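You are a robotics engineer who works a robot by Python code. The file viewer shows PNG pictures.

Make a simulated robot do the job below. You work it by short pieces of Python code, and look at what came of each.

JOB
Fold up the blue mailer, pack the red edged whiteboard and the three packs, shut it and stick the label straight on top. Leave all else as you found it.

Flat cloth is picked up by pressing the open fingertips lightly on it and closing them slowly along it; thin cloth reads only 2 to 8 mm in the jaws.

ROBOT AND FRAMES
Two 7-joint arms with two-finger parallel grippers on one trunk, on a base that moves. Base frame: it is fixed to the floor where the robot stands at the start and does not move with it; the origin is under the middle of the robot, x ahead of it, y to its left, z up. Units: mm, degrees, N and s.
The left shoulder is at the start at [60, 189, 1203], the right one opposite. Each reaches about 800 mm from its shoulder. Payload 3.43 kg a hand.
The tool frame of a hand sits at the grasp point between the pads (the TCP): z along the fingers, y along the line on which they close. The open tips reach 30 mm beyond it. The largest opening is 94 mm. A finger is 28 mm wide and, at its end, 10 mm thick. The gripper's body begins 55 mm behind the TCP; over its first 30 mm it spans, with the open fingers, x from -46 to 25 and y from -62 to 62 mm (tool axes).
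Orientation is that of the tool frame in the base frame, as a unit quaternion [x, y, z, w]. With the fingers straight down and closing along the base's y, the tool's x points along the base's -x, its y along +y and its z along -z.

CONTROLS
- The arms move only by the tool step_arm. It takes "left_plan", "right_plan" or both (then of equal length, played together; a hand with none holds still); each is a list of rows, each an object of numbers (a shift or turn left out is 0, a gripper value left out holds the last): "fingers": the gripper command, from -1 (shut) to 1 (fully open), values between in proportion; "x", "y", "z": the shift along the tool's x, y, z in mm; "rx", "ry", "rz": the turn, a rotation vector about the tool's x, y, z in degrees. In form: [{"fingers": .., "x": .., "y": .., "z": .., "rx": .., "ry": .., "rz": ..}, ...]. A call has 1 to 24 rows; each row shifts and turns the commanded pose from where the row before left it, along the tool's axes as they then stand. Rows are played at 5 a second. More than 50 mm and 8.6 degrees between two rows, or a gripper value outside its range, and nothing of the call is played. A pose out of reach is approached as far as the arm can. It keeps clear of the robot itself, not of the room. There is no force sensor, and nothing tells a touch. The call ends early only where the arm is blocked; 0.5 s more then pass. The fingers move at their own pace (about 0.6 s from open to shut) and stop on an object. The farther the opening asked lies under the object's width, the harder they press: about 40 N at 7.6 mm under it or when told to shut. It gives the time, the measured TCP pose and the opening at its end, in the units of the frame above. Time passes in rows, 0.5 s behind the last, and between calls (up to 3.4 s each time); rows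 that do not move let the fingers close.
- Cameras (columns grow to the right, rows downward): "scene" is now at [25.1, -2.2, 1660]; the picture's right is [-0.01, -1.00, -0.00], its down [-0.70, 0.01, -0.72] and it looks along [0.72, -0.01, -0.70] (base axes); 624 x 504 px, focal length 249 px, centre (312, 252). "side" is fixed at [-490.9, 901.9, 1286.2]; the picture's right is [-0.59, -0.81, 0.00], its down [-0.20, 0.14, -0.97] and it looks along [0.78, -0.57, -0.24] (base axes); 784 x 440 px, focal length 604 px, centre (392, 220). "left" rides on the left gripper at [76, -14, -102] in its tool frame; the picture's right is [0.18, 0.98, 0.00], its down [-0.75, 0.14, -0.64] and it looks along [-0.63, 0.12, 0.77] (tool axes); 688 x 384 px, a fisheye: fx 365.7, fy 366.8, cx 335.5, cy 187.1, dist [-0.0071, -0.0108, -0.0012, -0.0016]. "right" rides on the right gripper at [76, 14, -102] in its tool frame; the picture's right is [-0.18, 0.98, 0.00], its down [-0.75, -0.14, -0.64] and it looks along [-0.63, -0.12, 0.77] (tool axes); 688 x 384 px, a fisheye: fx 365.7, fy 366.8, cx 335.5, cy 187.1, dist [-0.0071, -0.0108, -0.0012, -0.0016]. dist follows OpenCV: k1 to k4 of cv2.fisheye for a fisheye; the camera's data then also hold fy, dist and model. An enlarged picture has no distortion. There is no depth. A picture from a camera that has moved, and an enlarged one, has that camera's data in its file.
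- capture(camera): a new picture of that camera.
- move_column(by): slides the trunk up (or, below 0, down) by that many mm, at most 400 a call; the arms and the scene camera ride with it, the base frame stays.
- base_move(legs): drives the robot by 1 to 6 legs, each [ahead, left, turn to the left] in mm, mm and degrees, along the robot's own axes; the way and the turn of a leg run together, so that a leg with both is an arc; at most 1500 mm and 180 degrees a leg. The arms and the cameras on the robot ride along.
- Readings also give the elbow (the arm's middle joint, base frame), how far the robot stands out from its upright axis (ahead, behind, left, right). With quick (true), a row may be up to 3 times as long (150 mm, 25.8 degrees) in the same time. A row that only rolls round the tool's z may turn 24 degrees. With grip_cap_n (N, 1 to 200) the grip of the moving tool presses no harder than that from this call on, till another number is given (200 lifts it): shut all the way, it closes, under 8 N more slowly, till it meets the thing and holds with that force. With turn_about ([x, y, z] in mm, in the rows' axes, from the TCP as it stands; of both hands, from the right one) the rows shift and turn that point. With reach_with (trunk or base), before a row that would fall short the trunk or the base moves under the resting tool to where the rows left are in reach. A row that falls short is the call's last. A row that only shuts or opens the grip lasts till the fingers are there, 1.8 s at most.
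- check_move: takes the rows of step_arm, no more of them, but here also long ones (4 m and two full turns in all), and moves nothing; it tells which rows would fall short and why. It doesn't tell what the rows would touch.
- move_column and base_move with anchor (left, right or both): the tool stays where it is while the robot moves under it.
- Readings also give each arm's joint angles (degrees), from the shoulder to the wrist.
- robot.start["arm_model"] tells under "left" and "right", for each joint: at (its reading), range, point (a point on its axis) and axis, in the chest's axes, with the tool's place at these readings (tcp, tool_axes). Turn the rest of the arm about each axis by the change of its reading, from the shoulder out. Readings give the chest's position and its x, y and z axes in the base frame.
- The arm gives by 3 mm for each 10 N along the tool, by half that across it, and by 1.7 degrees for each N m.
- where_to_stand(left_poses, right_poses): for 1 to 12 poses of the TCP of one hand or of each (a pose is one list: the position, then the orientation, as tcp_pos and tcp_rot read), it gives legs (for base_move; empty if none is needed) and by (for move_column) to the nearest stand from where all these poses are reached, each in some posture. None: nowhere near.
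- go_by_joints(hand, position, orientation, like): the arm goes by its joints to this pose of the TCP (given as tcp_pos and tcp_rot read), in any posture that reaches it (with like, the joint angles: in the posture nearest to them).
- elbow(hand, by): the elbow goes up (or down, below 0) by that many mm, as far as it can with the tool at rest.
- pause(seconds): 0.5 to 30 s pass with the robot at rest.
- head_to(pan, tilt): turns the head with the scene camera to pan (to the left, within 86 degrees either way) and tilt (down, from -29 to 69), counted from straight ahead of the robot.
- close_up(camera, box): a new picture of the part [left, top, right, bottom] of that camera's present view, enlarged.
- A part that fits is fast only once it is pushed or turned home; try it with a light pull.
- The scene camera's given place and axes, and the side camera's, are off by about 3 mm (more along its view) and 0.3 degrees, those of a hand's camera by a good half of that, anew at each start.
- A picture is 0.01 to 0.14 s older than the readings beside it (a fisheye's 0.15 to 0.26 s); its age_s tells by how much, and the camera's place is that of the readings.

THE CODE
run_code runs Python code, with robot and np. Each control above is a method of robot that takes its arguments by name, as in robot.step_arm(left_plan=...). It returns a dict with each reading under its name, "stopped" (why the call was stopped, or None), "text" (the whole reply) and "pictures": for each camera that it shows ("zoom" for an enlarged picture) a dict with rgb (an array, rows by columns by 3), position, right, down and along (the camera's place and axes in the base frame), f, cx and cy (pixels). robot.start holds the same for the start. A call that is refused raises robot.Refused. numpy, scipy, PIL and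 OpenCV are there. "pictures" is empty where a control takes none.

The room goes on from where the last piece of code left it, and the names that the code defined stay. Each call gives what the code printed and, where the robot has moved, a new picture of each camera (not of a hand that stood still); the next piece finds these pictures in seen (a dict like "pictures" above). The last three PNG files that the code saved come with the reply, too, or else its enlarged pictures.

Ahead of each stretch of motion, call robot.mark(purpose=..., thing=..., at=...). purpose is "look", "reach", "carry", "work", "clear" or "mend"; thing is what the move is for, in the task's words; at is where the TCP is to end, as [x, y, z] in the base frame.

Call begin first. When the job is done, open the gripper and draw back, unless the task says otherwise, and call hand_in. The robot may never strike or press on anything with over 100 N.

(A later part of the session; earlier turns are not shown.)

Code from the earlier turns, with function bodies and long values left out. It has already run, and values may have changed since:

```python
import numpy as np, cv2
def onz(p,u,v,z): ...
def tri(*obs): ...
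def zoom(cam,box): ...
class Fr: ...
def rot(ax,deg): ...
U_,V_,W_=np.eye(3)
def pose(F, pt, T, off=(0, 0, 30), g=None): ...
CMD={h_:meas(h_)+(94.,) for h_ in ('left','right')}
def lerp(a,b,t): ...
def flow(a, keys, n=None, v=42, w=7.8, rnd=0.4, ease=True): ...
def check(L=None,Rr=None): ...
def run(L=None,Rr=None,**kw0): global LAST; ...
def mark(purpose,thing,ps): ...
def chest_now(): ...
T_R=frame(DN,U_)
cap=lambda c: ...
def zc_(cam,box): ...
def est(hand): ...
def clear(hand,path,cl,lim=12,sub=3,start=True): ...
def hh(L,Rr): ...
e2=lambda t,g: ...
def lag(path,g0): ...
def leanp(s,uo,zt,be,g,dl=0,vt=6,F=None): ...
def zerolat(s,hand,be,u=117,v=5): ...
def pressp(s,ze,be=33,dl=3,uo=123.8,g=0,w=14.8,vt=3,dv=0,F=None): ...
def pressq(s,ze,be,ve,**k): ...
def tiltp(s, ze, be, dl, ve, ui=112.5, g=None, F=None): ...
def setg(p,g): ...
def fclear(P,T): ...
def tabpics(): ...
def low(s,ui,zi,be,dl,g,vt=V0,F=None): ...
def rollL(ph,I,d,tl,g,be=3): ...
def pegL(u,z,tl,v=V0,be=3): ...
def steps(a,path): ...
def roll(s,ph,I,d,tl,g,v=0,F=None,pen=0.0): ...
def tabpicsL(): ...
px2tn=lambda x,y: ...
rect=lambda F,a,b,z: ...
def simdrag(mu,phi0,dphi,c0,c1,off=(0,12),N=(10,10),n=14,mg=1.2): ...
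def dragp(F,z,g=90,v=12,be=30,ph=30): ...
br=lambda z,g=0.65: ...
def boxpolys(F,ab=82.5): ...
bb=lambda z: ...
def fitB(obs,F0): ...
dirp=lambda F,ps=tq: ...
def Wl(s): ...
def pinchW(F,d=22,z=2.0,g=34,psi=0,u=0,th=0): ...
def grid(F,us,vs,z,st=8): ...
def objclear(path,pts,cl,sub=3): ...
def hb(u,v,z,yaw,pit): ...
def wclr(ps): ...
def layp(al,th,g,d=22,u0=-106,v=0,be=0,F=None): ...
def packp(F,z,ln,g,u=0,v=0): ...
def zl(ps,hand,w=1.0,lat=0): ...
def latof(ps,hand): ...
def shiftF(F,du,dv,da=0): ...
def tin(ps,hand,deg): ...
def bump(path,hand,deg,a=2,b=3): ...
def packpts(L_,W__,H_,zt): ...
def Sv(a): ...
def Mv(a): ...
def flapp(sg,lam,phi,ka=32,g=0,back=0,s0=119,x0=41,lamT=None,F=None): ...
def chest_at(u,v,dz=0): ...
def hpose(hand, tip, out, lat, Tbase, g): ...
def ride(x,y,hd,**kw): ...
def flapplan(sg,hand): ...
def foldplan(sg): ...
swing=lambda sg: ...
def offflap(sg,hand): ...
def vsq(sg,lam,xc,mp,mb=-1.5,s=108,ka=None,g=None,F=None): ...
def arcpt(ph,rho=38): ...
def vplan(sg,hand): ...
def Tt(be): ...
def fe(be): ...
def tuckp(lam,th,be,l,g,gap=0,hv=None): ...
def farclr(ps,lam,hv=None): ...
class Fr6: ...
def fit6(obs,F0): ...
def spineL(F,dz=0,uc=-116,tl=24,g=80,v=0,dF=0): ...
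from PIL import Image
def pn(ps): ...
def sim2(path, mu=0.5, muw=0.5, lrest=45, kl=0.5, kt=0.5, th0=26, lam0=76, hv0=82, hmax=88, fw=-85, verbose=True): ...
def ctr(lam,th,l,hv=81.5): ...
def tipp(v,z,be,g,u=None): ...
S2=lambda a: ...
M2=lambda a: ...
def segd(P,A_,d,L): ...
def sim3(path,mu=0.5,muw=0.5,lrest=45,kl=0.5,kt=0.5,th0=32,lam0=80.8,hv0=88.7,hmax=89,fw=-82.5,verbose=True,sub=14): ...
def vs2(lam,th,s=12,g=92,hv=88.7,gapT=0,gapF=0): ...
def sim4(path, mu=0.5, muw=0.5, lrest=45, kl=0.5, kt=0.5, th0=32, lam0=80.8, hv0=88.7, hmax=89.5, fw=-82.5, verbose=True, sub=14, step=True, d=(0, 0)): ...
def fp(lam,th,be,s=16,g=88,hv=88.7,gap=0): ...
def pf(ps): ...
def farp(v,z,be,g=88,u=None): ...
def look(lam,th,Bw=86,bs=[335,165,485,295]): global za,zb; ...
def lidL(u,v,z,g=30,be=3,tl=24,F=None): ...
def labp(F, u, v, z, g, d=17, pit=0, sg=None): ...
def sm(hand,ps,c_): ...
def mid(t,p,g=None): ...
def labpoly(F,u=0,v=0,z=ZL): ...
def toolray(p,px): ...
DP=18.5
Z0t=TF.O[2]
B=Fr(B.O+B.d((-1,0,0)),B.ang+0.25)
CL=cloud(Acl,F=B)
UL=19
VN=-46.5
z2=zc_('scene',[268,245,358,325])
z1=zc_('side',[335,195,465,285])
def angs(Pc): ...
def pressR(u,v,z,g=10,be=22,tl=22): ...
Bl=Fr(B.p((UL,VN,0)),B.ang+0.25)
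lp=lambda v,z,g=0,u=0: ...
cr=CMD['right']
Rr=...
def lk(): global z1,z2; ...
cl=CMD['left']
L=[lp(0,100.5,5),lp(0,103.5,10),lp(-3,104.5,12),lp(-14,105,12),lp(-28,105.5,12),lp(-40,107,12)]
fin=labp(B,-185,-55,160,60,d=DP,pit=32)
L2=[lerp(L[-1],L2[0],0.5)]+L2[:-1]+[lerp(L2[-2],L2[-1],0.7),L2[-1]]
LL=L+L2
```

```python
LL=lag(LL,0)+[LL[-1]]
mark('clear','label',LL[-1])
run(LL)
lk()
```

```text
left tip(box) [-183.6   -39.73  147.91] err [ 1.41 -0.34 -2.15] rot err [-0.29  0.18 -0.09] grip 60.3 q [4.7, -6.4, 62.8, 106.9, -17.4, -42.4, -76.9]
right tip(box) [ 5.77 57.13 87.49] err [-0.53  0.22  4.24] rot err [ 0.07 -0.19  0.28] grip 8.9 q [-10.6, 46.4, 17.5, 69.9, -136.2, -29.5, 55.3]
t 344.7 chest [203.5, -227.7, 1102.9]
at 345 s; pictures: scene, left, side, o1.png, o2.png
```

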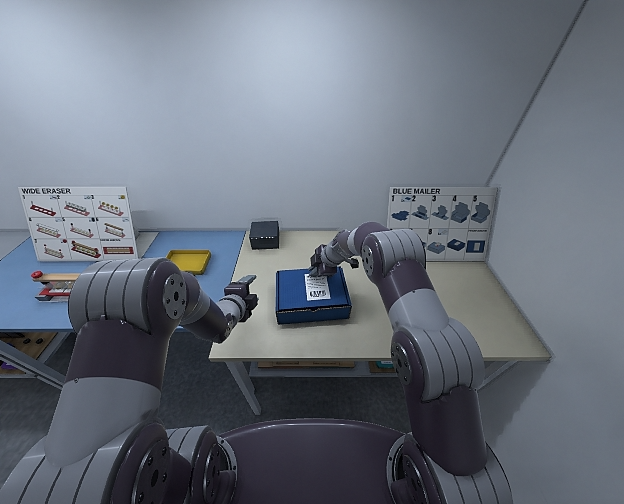

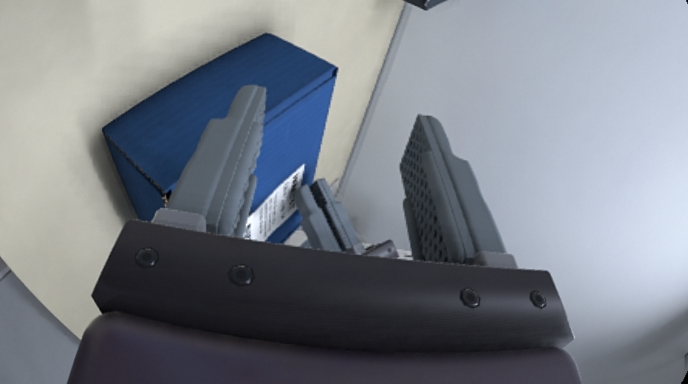

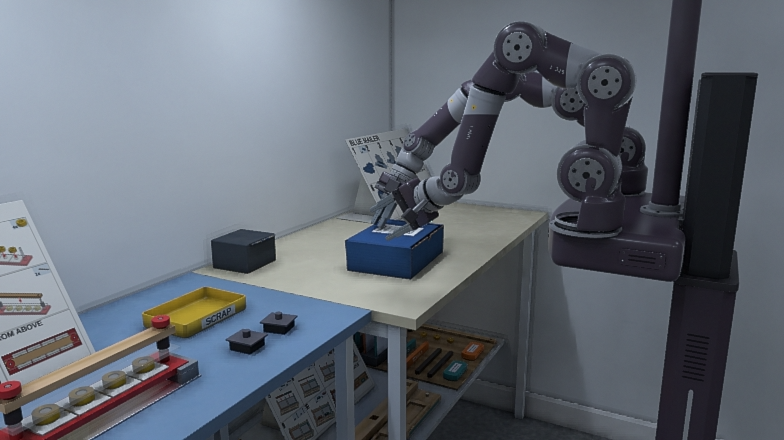

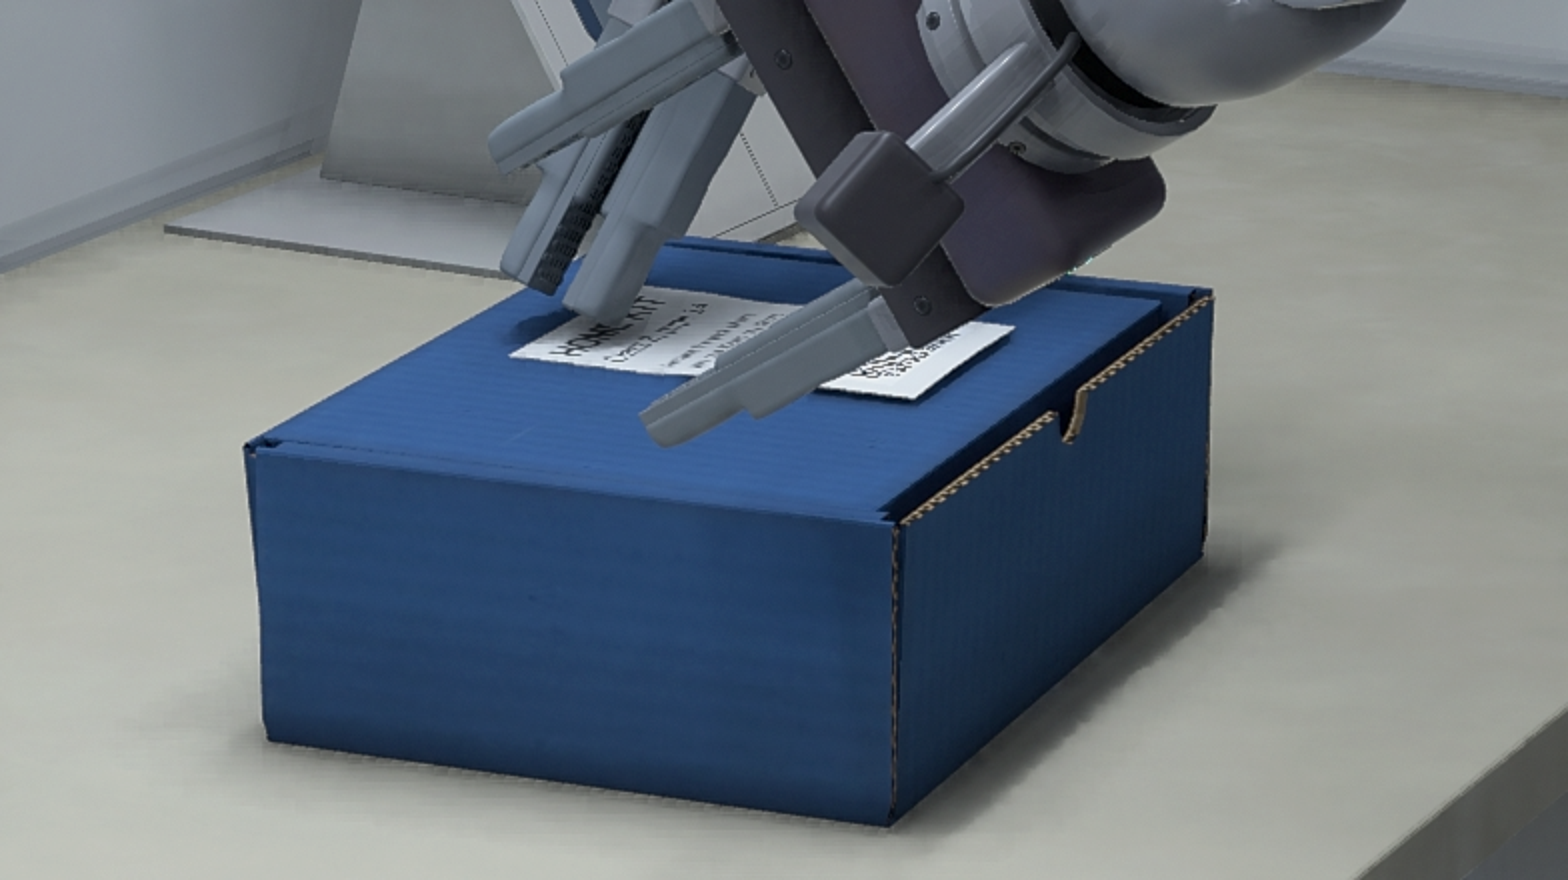

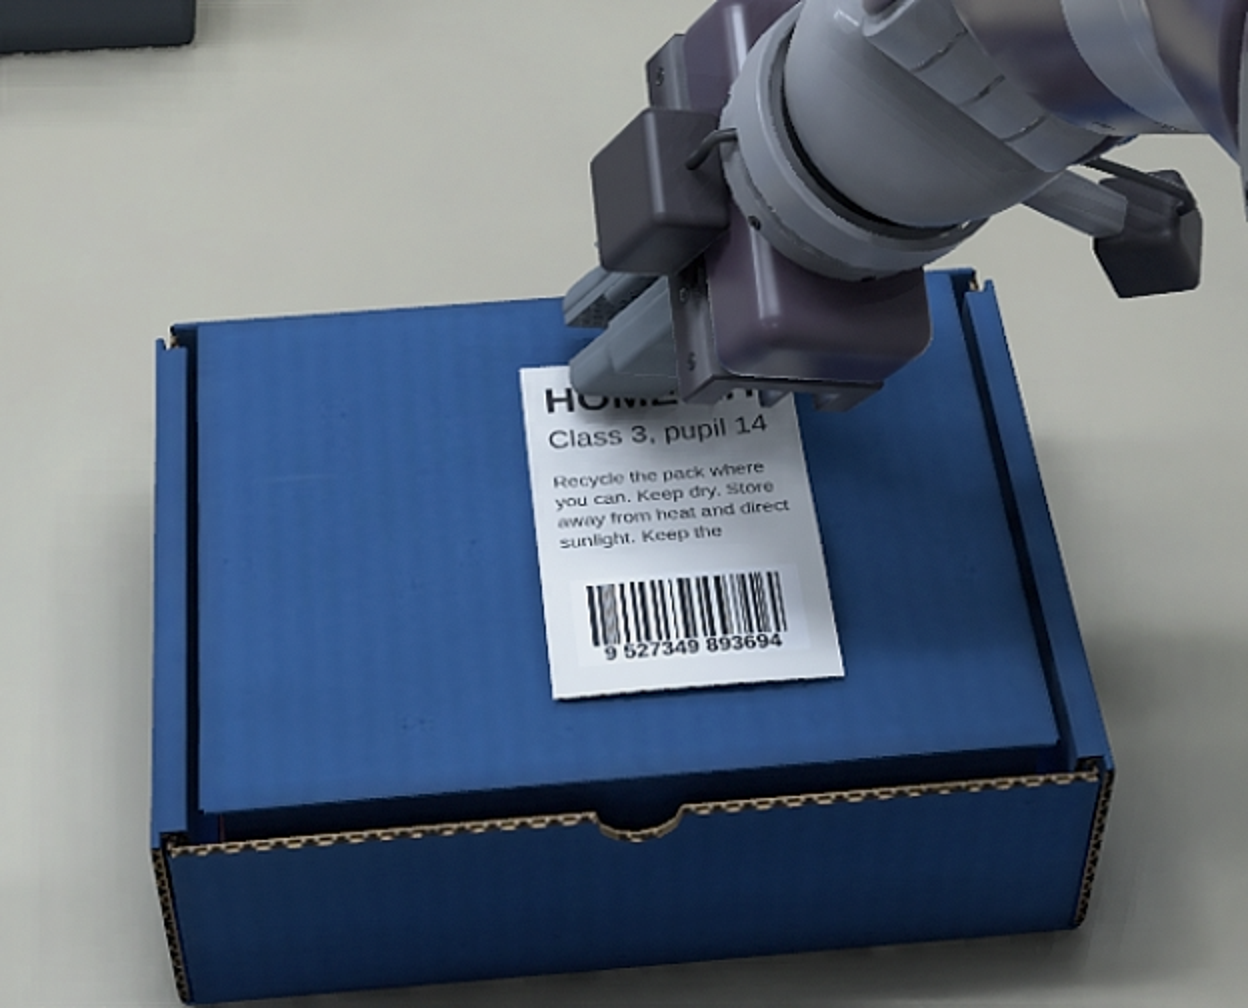

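```python
Rr=[pressR(20,46,86),pressR(20,34,92),pressR(20,14,92),pressR(20,7,86),pressR(20,6,80),pressR(20,6,78.3),pressR(20,6,78.3),pressR(20,6,78.3),
    pressR(20,5,86),pressR(20,-7,92),pressR(20,-27,92),pressR(20,-34,86),pressR(20,-35,80),pressR(20,-35,78),pressR(20,-35,78),pressR(20,-35,78)]
t_=check(None,Rr);hh(None,Rr)
if 'every row is in reach' in t_:
    mark('work','label: press it onto the lid',Rr[-1])
    run(None,Rr);lk()
```

```text
CHECK: every row is in reach
hand-hand min 160 at 11
left tip(box) [-186.24  -39.3   148.15] err [-1.25  0.08 -1.95] rot err [-0.22  0.04 -0.05] grip 60.3 q [4.7, -6.3, 62.8, 106.8, -17.5, -42.4, -76.8]
right tip(box) [  6.92 -24.63  84.45] err [0.68 0.35 1.64] rot err [ 0.27 -0.05  0.21] grip 8.9 q [-11.6, 27.1, 33.6, 84.9, -115.8, -21.9, 33.6]
t 348.0 chest [203.5, -227.3, 1102.9]
at 348 s; pictures: scene, right, side, o1.png, o2.png
```

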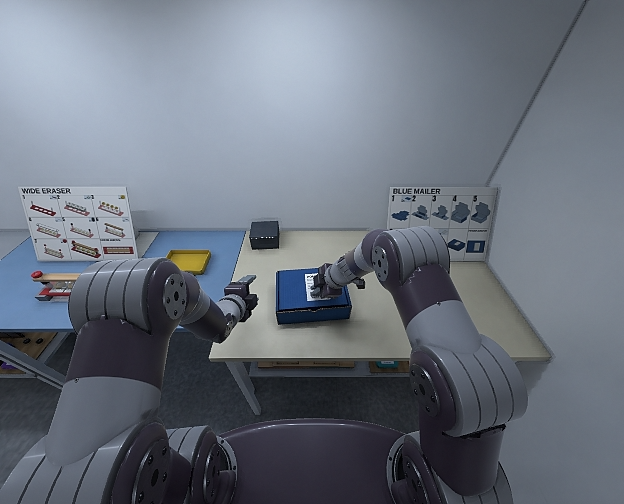

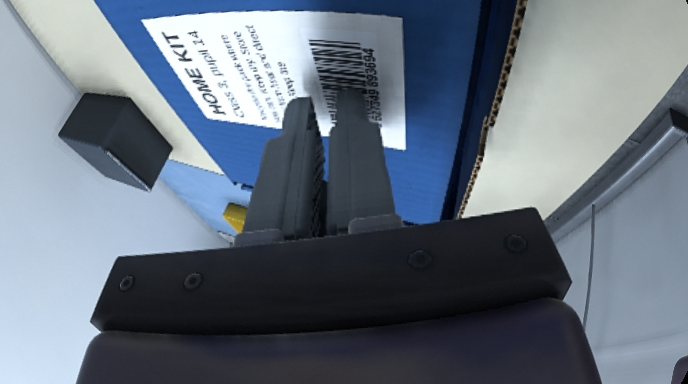

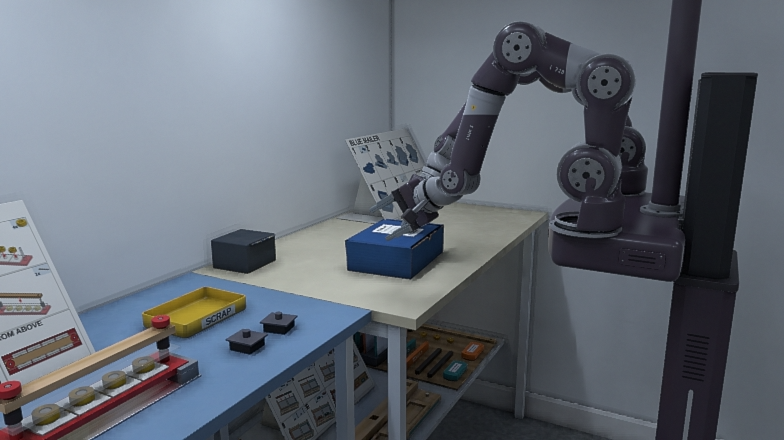

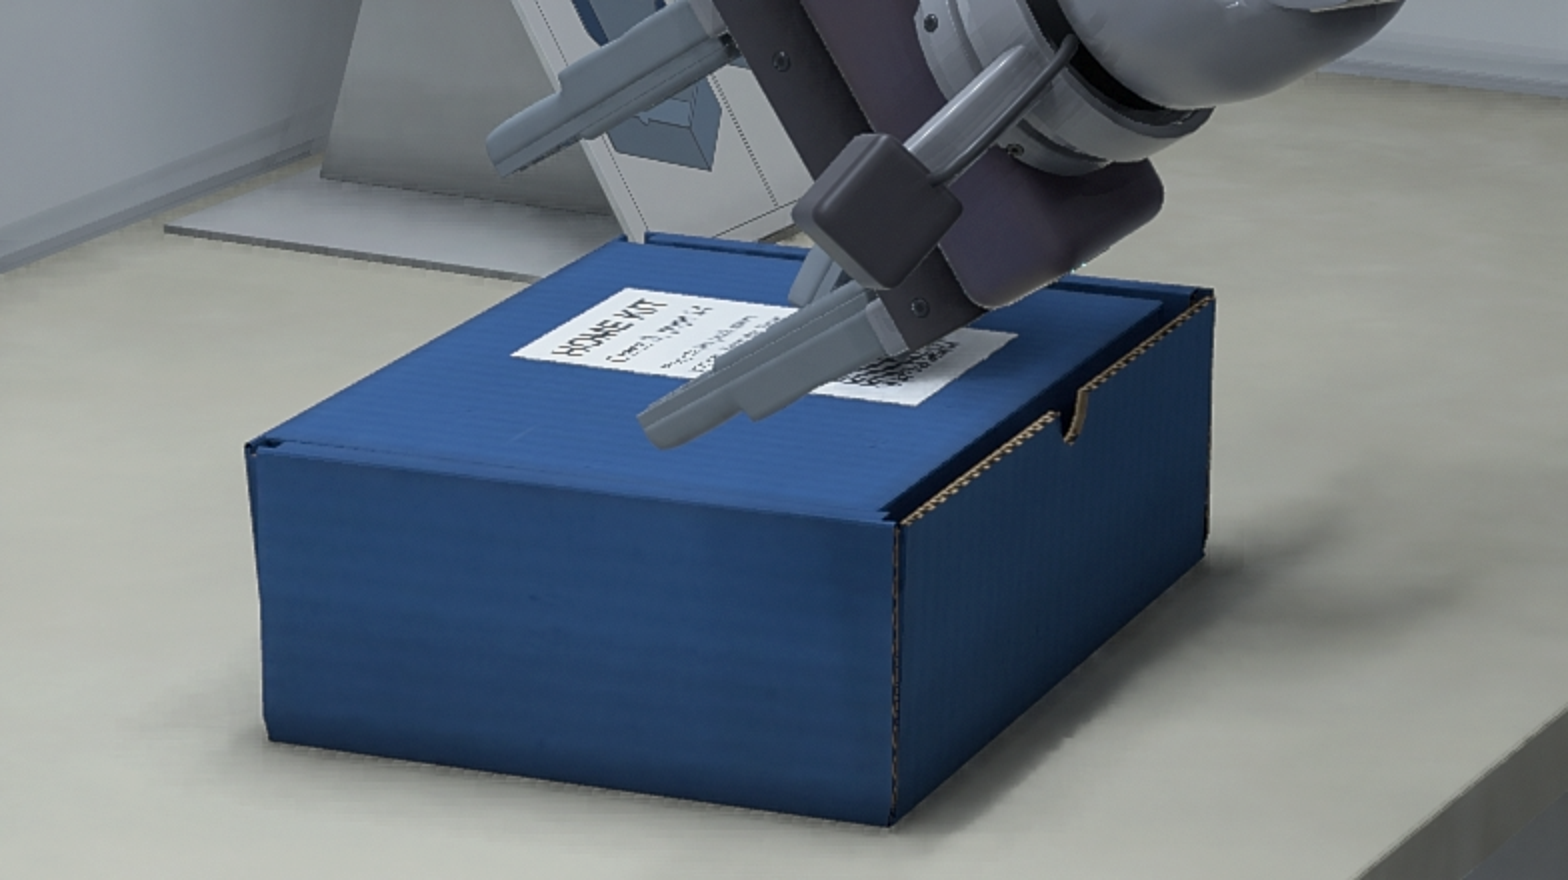

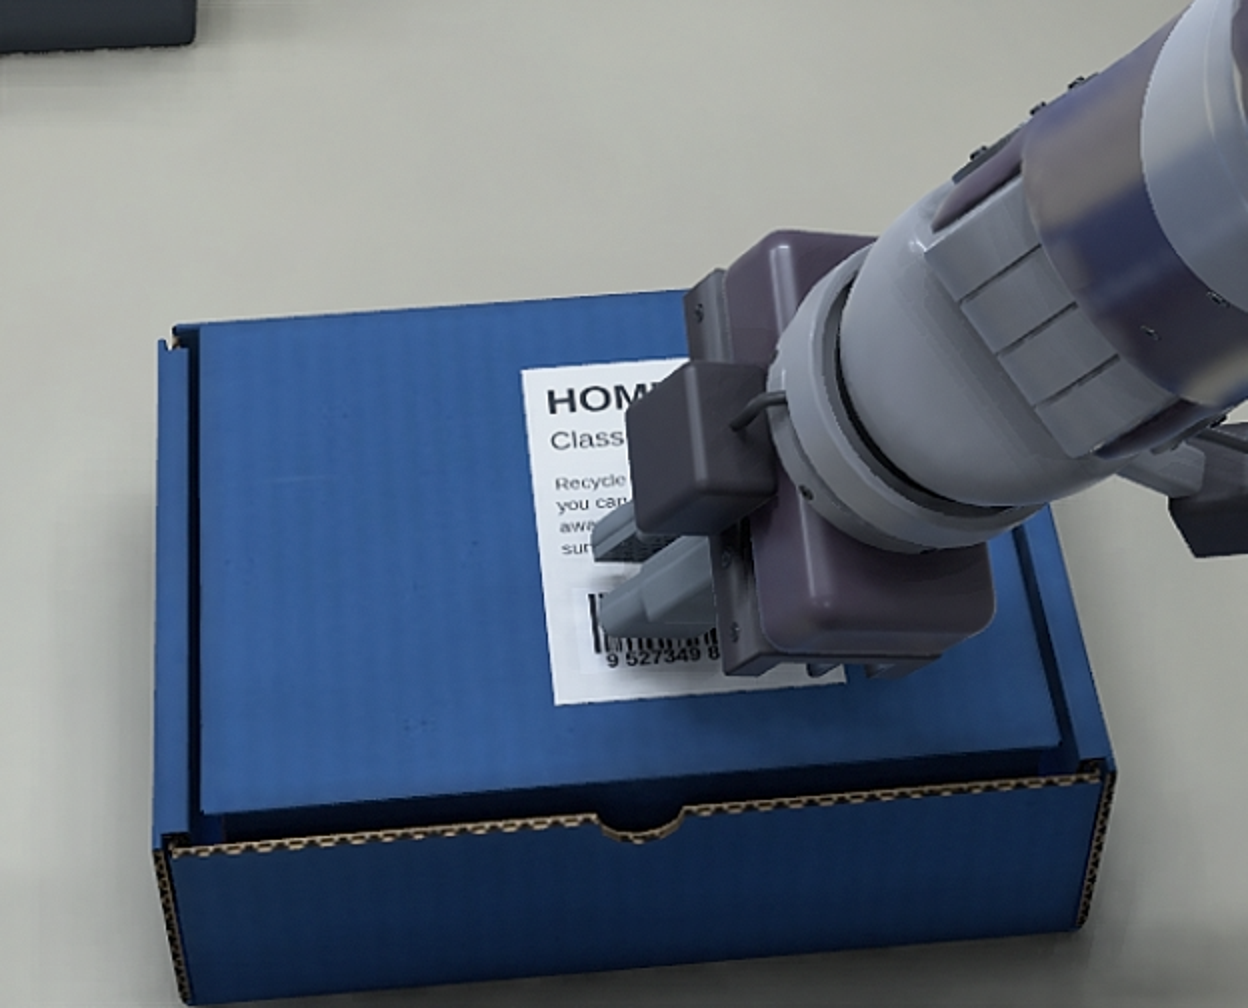

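```python
E,P,C=est('right');print(B.M.T@(P-CMD['right'][0]),B.M.T@(C-CMD['right'][0]))
P1=[pressR(20,-35,76),pressR(20,-35,75.5),pressR(20,-35,75.5)]
R2=flow(P1[-1],[pressR(24,-37,110,12),pressR(110,-55,160,45),pressR(205,-65,175,70)],v=38)
t_=check(None,P1+R2);clear('right',R2[1:],CL,lim=12,start=False)
if 'every row is in reach' in t_:
    mark('work','label: press it onto the lid',P1[-1])
    run(None,P1)
    mark('clear','blue mailer',R2[-1])
    run(None,R2);lk()
```

```text
[0.68 0.35 1.64] [1.05 1.33 3.32]
CHECK: every row is in reach
right near: {}
left tip(box) [-186.05  -39.76  148.35] err [-1.06 -0.38 -1.75] rot err [-0.22  0.04 -0.05] grip 60.3 q [4.7, -6.3, 62.8, 106.8, -17.5, -42.4, -76.9]
right tip(box) [  6.65 -23.63  85.08] err [0.43 1.31 4.74] rot err [0.36 0.01 0.2 ] grip 8.5 q [-11.6, 27.2, 33.8, 84.7, -115.5, -21.8, 33.3]
t 348.8 chest [203.2, -227.6, 1102.9]
left tip(box) [-183.6   -39.34  147.97] err [ 1.39  0.02 -2.15] rot err [-0.15  0.14 -0.09] grip 60.3 q [4.8, -6.5, 62.8, 107.0, -17.6, -42.5, -76.8]
right tip(box) [191.92 -24.54 193.11] err [0.86 2.68 2.  ] rot err [0.22 0.28 0.39] grip 69.6 q [13.9, 24.4, 18.6, 86.5, -138.3, -45.3, 37.6]
t 350.8 chest [204.3, -229.0, 1104.3]
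at 351 s; pictures: scene, right, side, o1.png, o2.png
```

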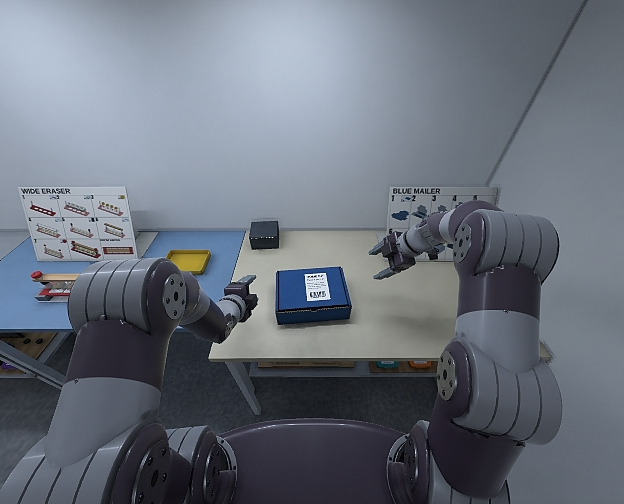

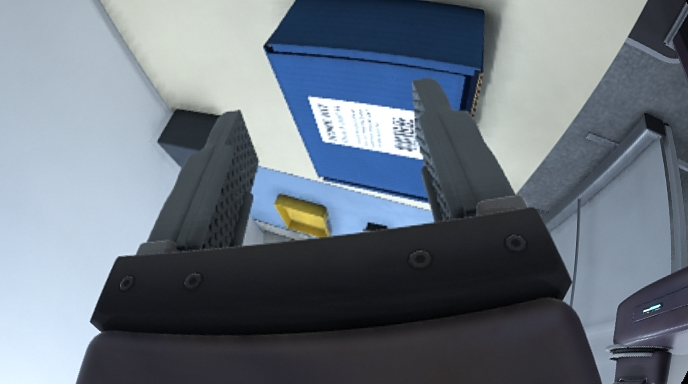

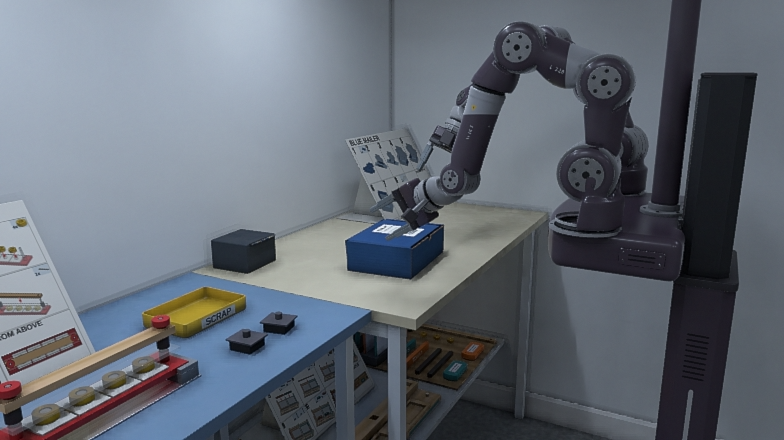

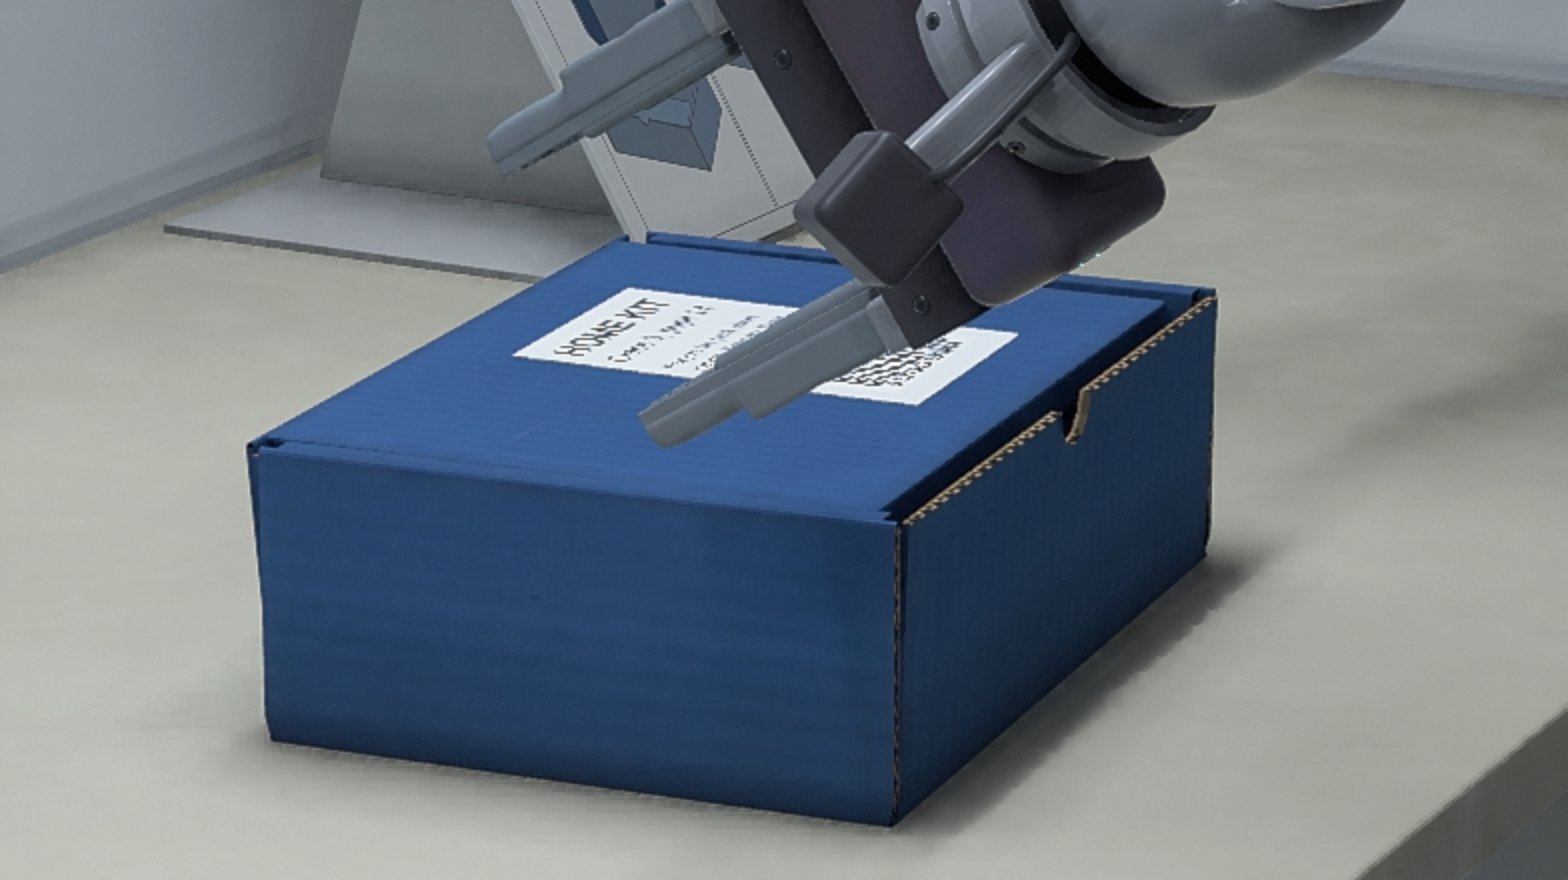

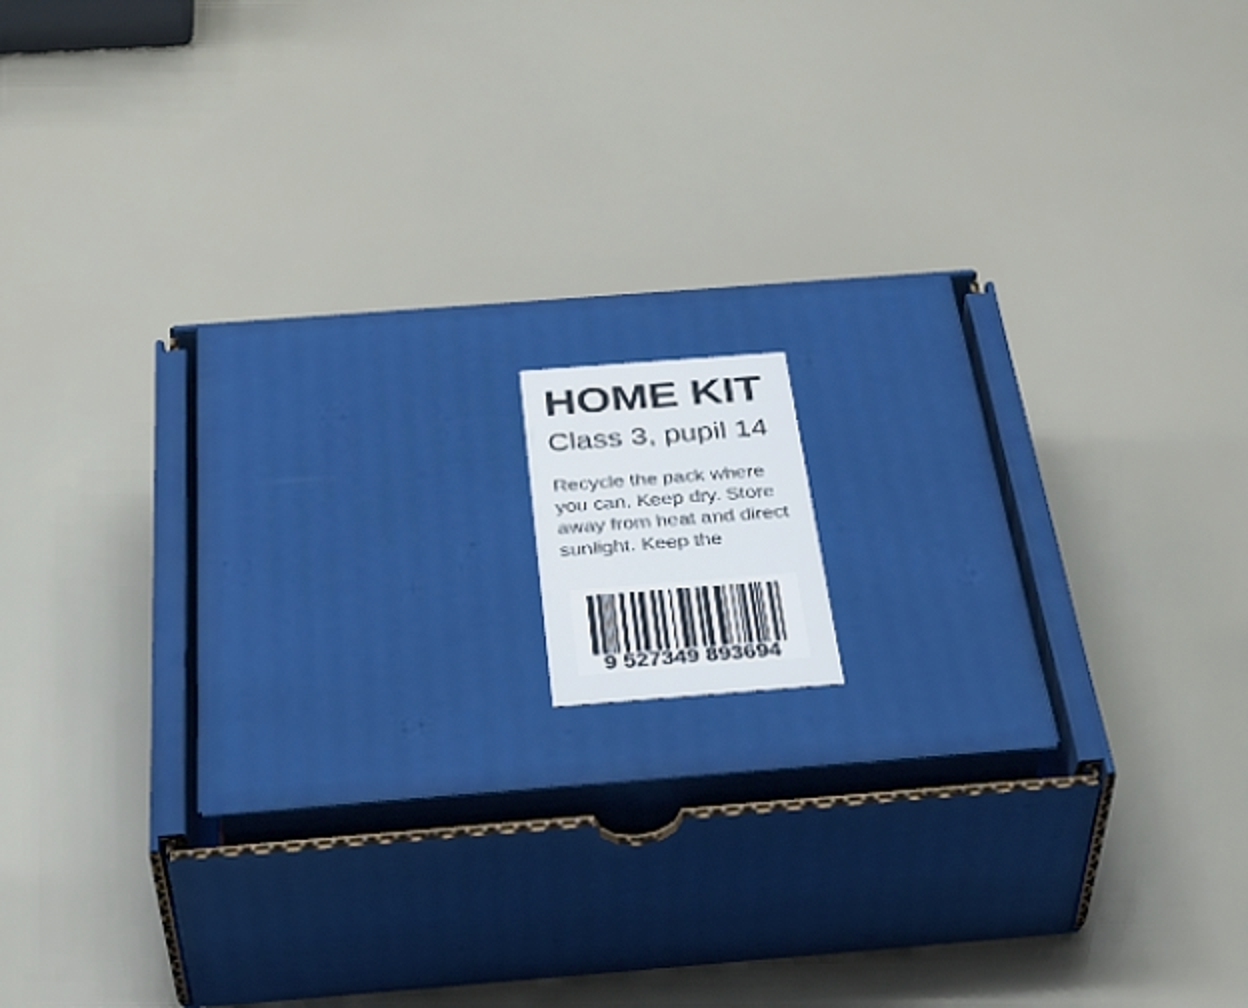

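```python
Pl=np.array([B.inv(onz(z2,x/2,y/2,Z0t+77.9)) for x,y in ((197,324),(949,274),(1058,745),(196,814))])
Pq=np.array([B.inv(onz(z2,x/2,y/2,Z0t+78.2)) for x,y in ((519,371),(785,351),(845,684),(553,707))])
print('lid',Pl.round(1),angs(Pl));print('label',Pq.round(1),angs(Pq),'offset',(Pq.mean(0)-Pl.mean(0)).round(1))
for n,a,b in (('farL',(512,355),(519,371)),('farR',(628,288),(785,351)),('nearR',(1018,333),(845,684)),('nearL',(918,405),(553,707)),('lid front R',(1163,299),(1058,745)),('lid front L',(883,511),(196,814)),('wall front L',(898,523),(150,851))):
    x,r=tri((z1,a[0]/2,a[1]/2),(z2,b[0]/2,b[1]/2));print(n,B.inv(x).round(1),r)
a=robot.start['pictures']['side']['rgb'];b=cap('side')['rgb']
Image.fromarray(np.vstack([a,b])).resize((1411,1584),Image.BICUBIC).save('o1.png')
z3=zoom('right',[255,0,495,215]);br(z3,0.85).resize((1376,1376),Image.BICUBIC).save('o2.png')
```

```text
lid [[-109.5   88.9   77.9]
 [ 110.6   87.6   77.9]
 [ 110.3  -77.    77.9]
 [-109.8  -76.7   77.9]] [-0.33 -0.08 -0.08 -0.1 ]
label [[-18.   61.9  78.2]
 [ 58.5  62.2  78.2]
 [ 58.7 -53.4  78.2]
 [-17.7 -53.3  78.2]] [ 0.22 -0.06  0.17  0.07] offset [20.  -1.4  0.3]
farL [-17.9  61.8  77.6] [0.5, 0.5]
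farR [58.7 62.1 77.5] [0.5, 0.5]
nearR [ 59.  -52.2  76.1] [0.2, 0.2]
nearL [-17.5 -52.5  76.2] [0.5, 0.5]
lid front R [110.9 -75.5  75.4] [0.1, 0.1]
lid front L [-109.6  -77.9   76.9] [1.6, 1.6]
wall front L [-121.1  -87.    77.6] [0.7, 0.7]
at 351 s; pictures: o1.png, o2.png
```

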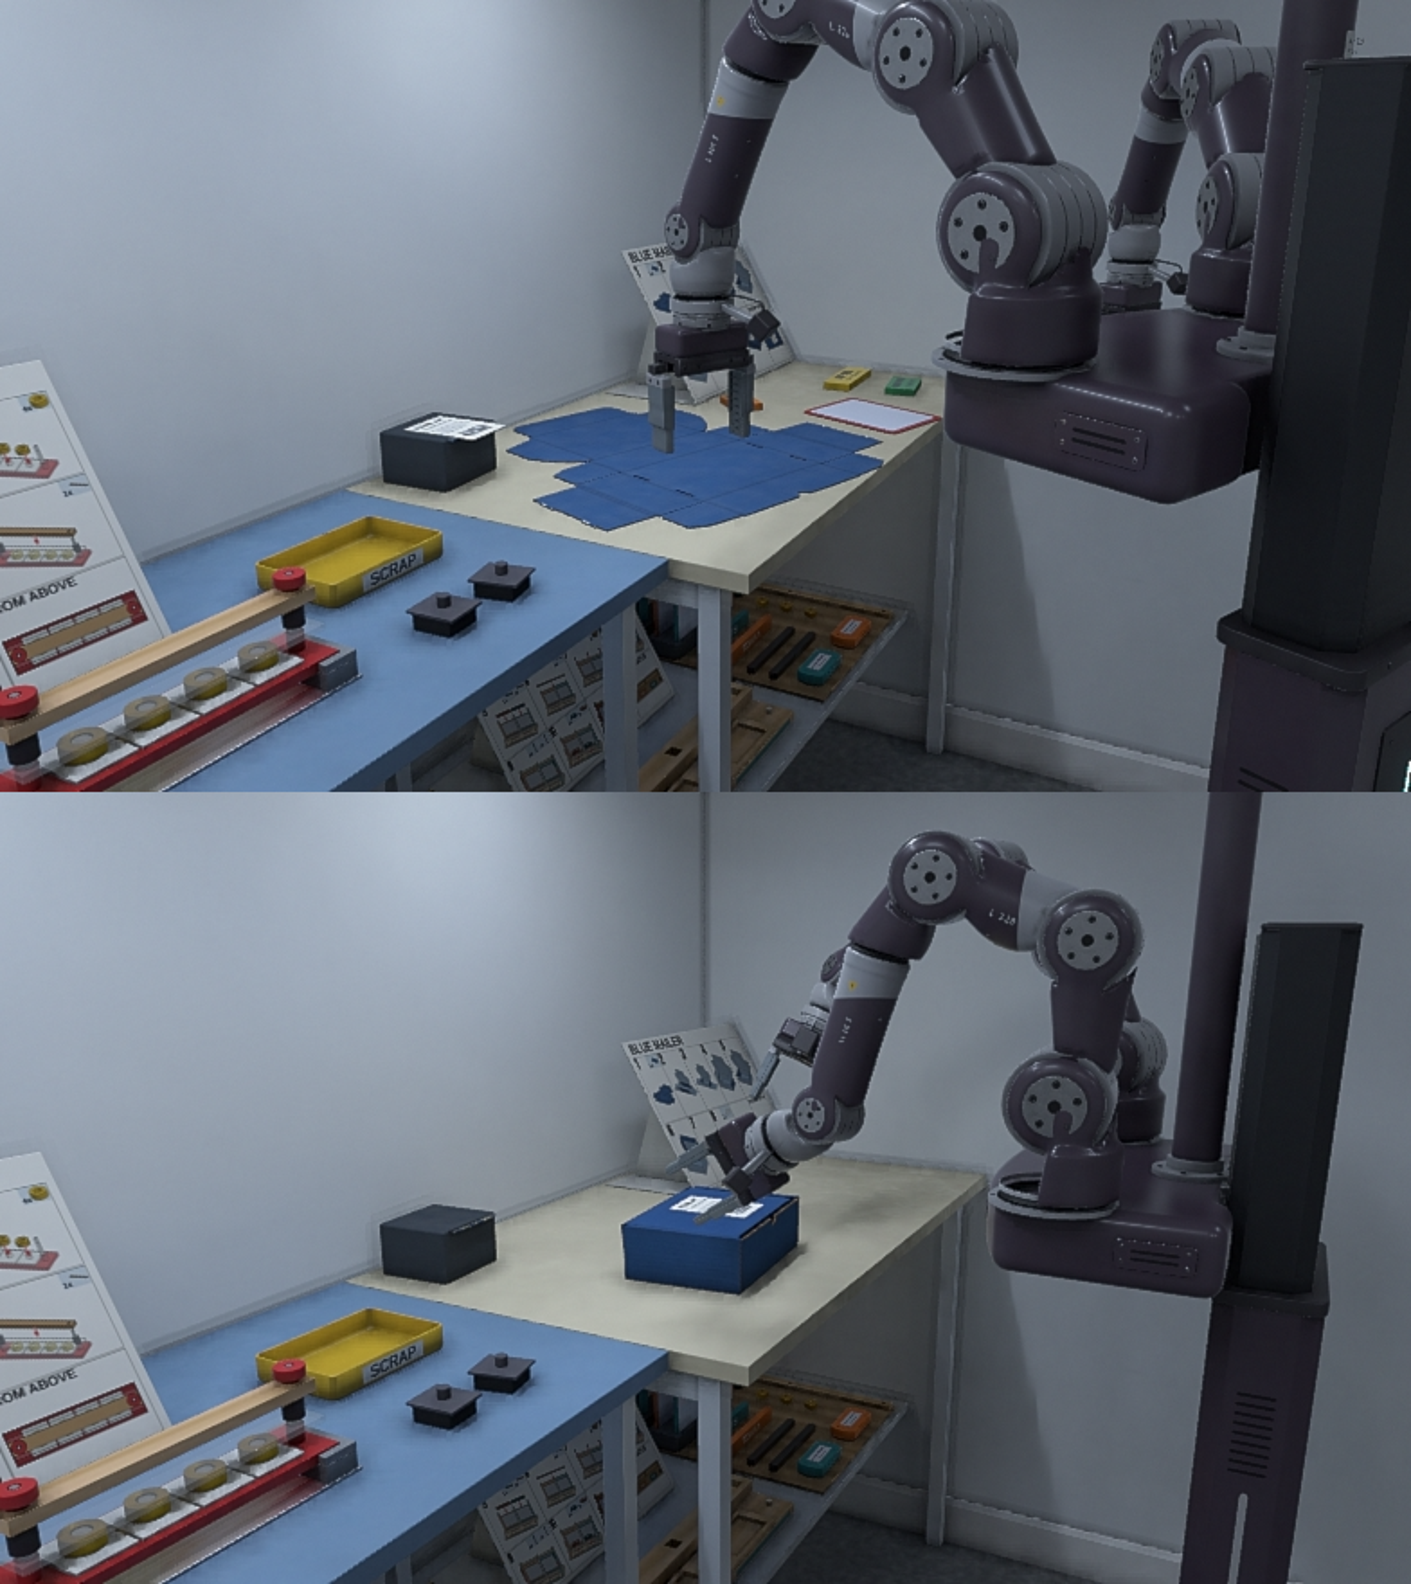

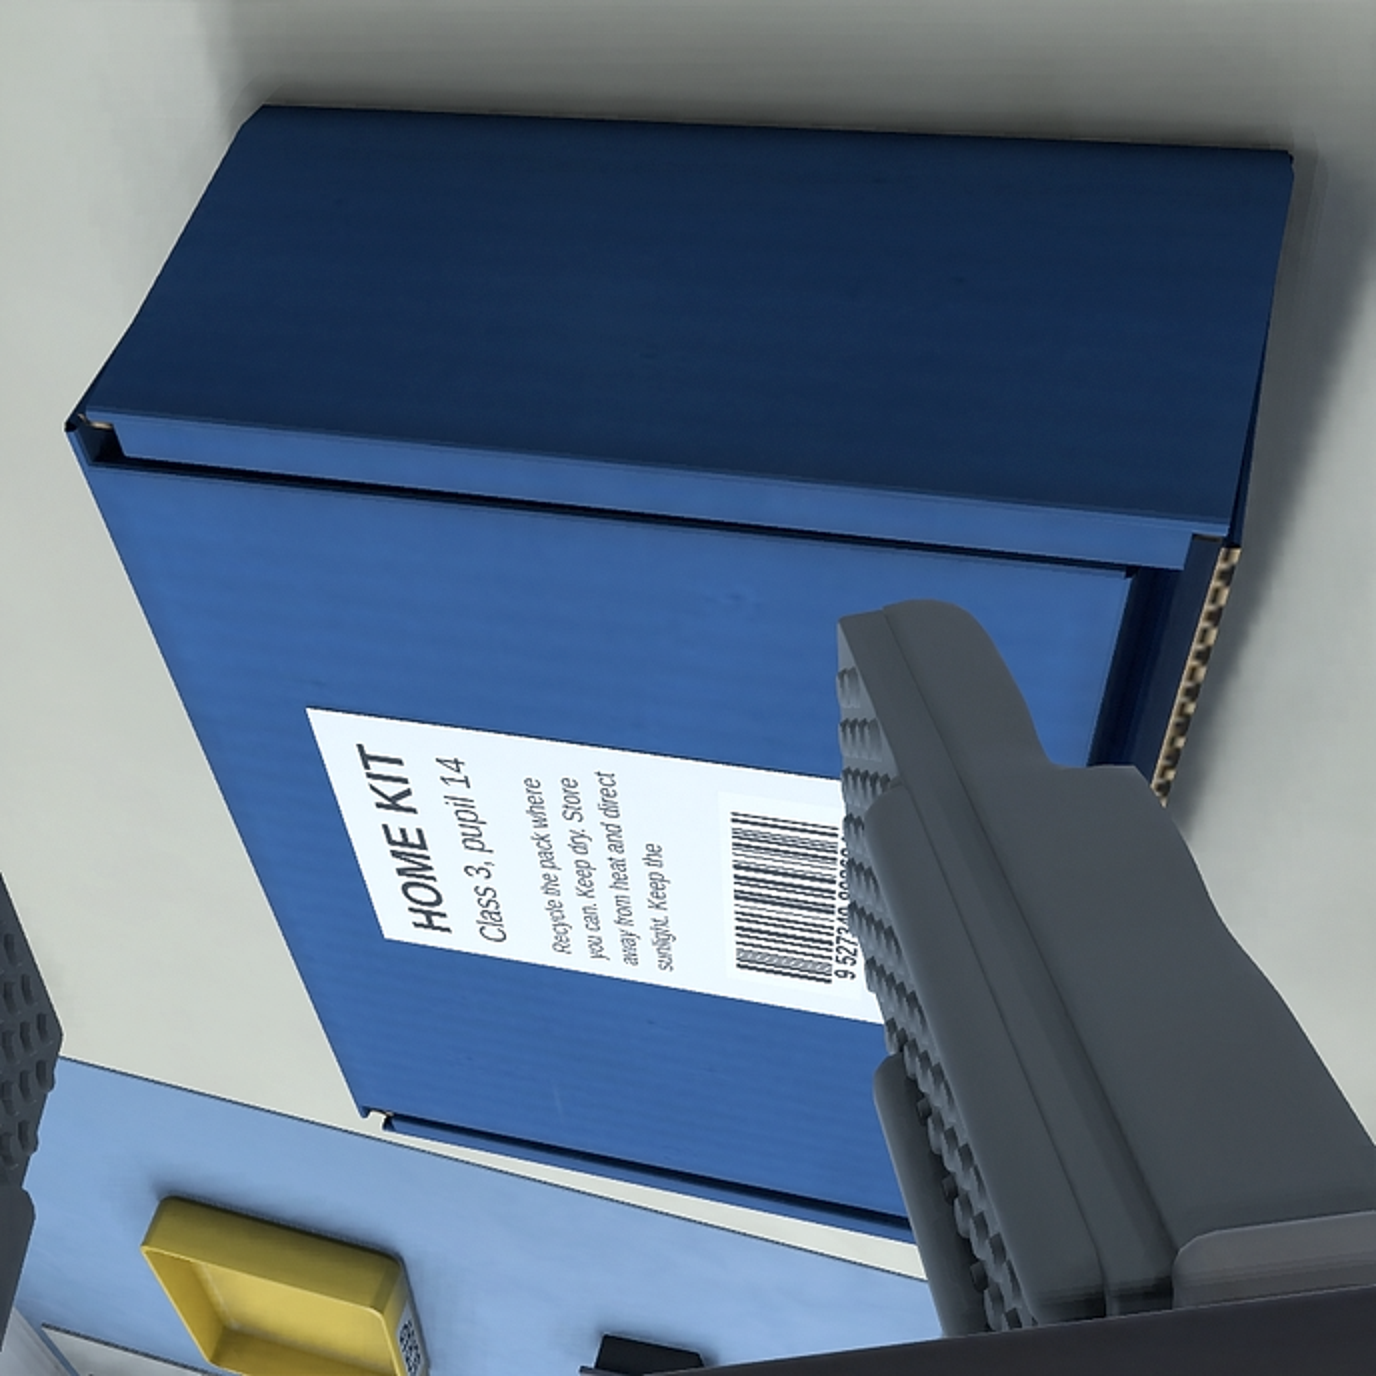

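Request:
hand_in()

```text
Handed in.
```

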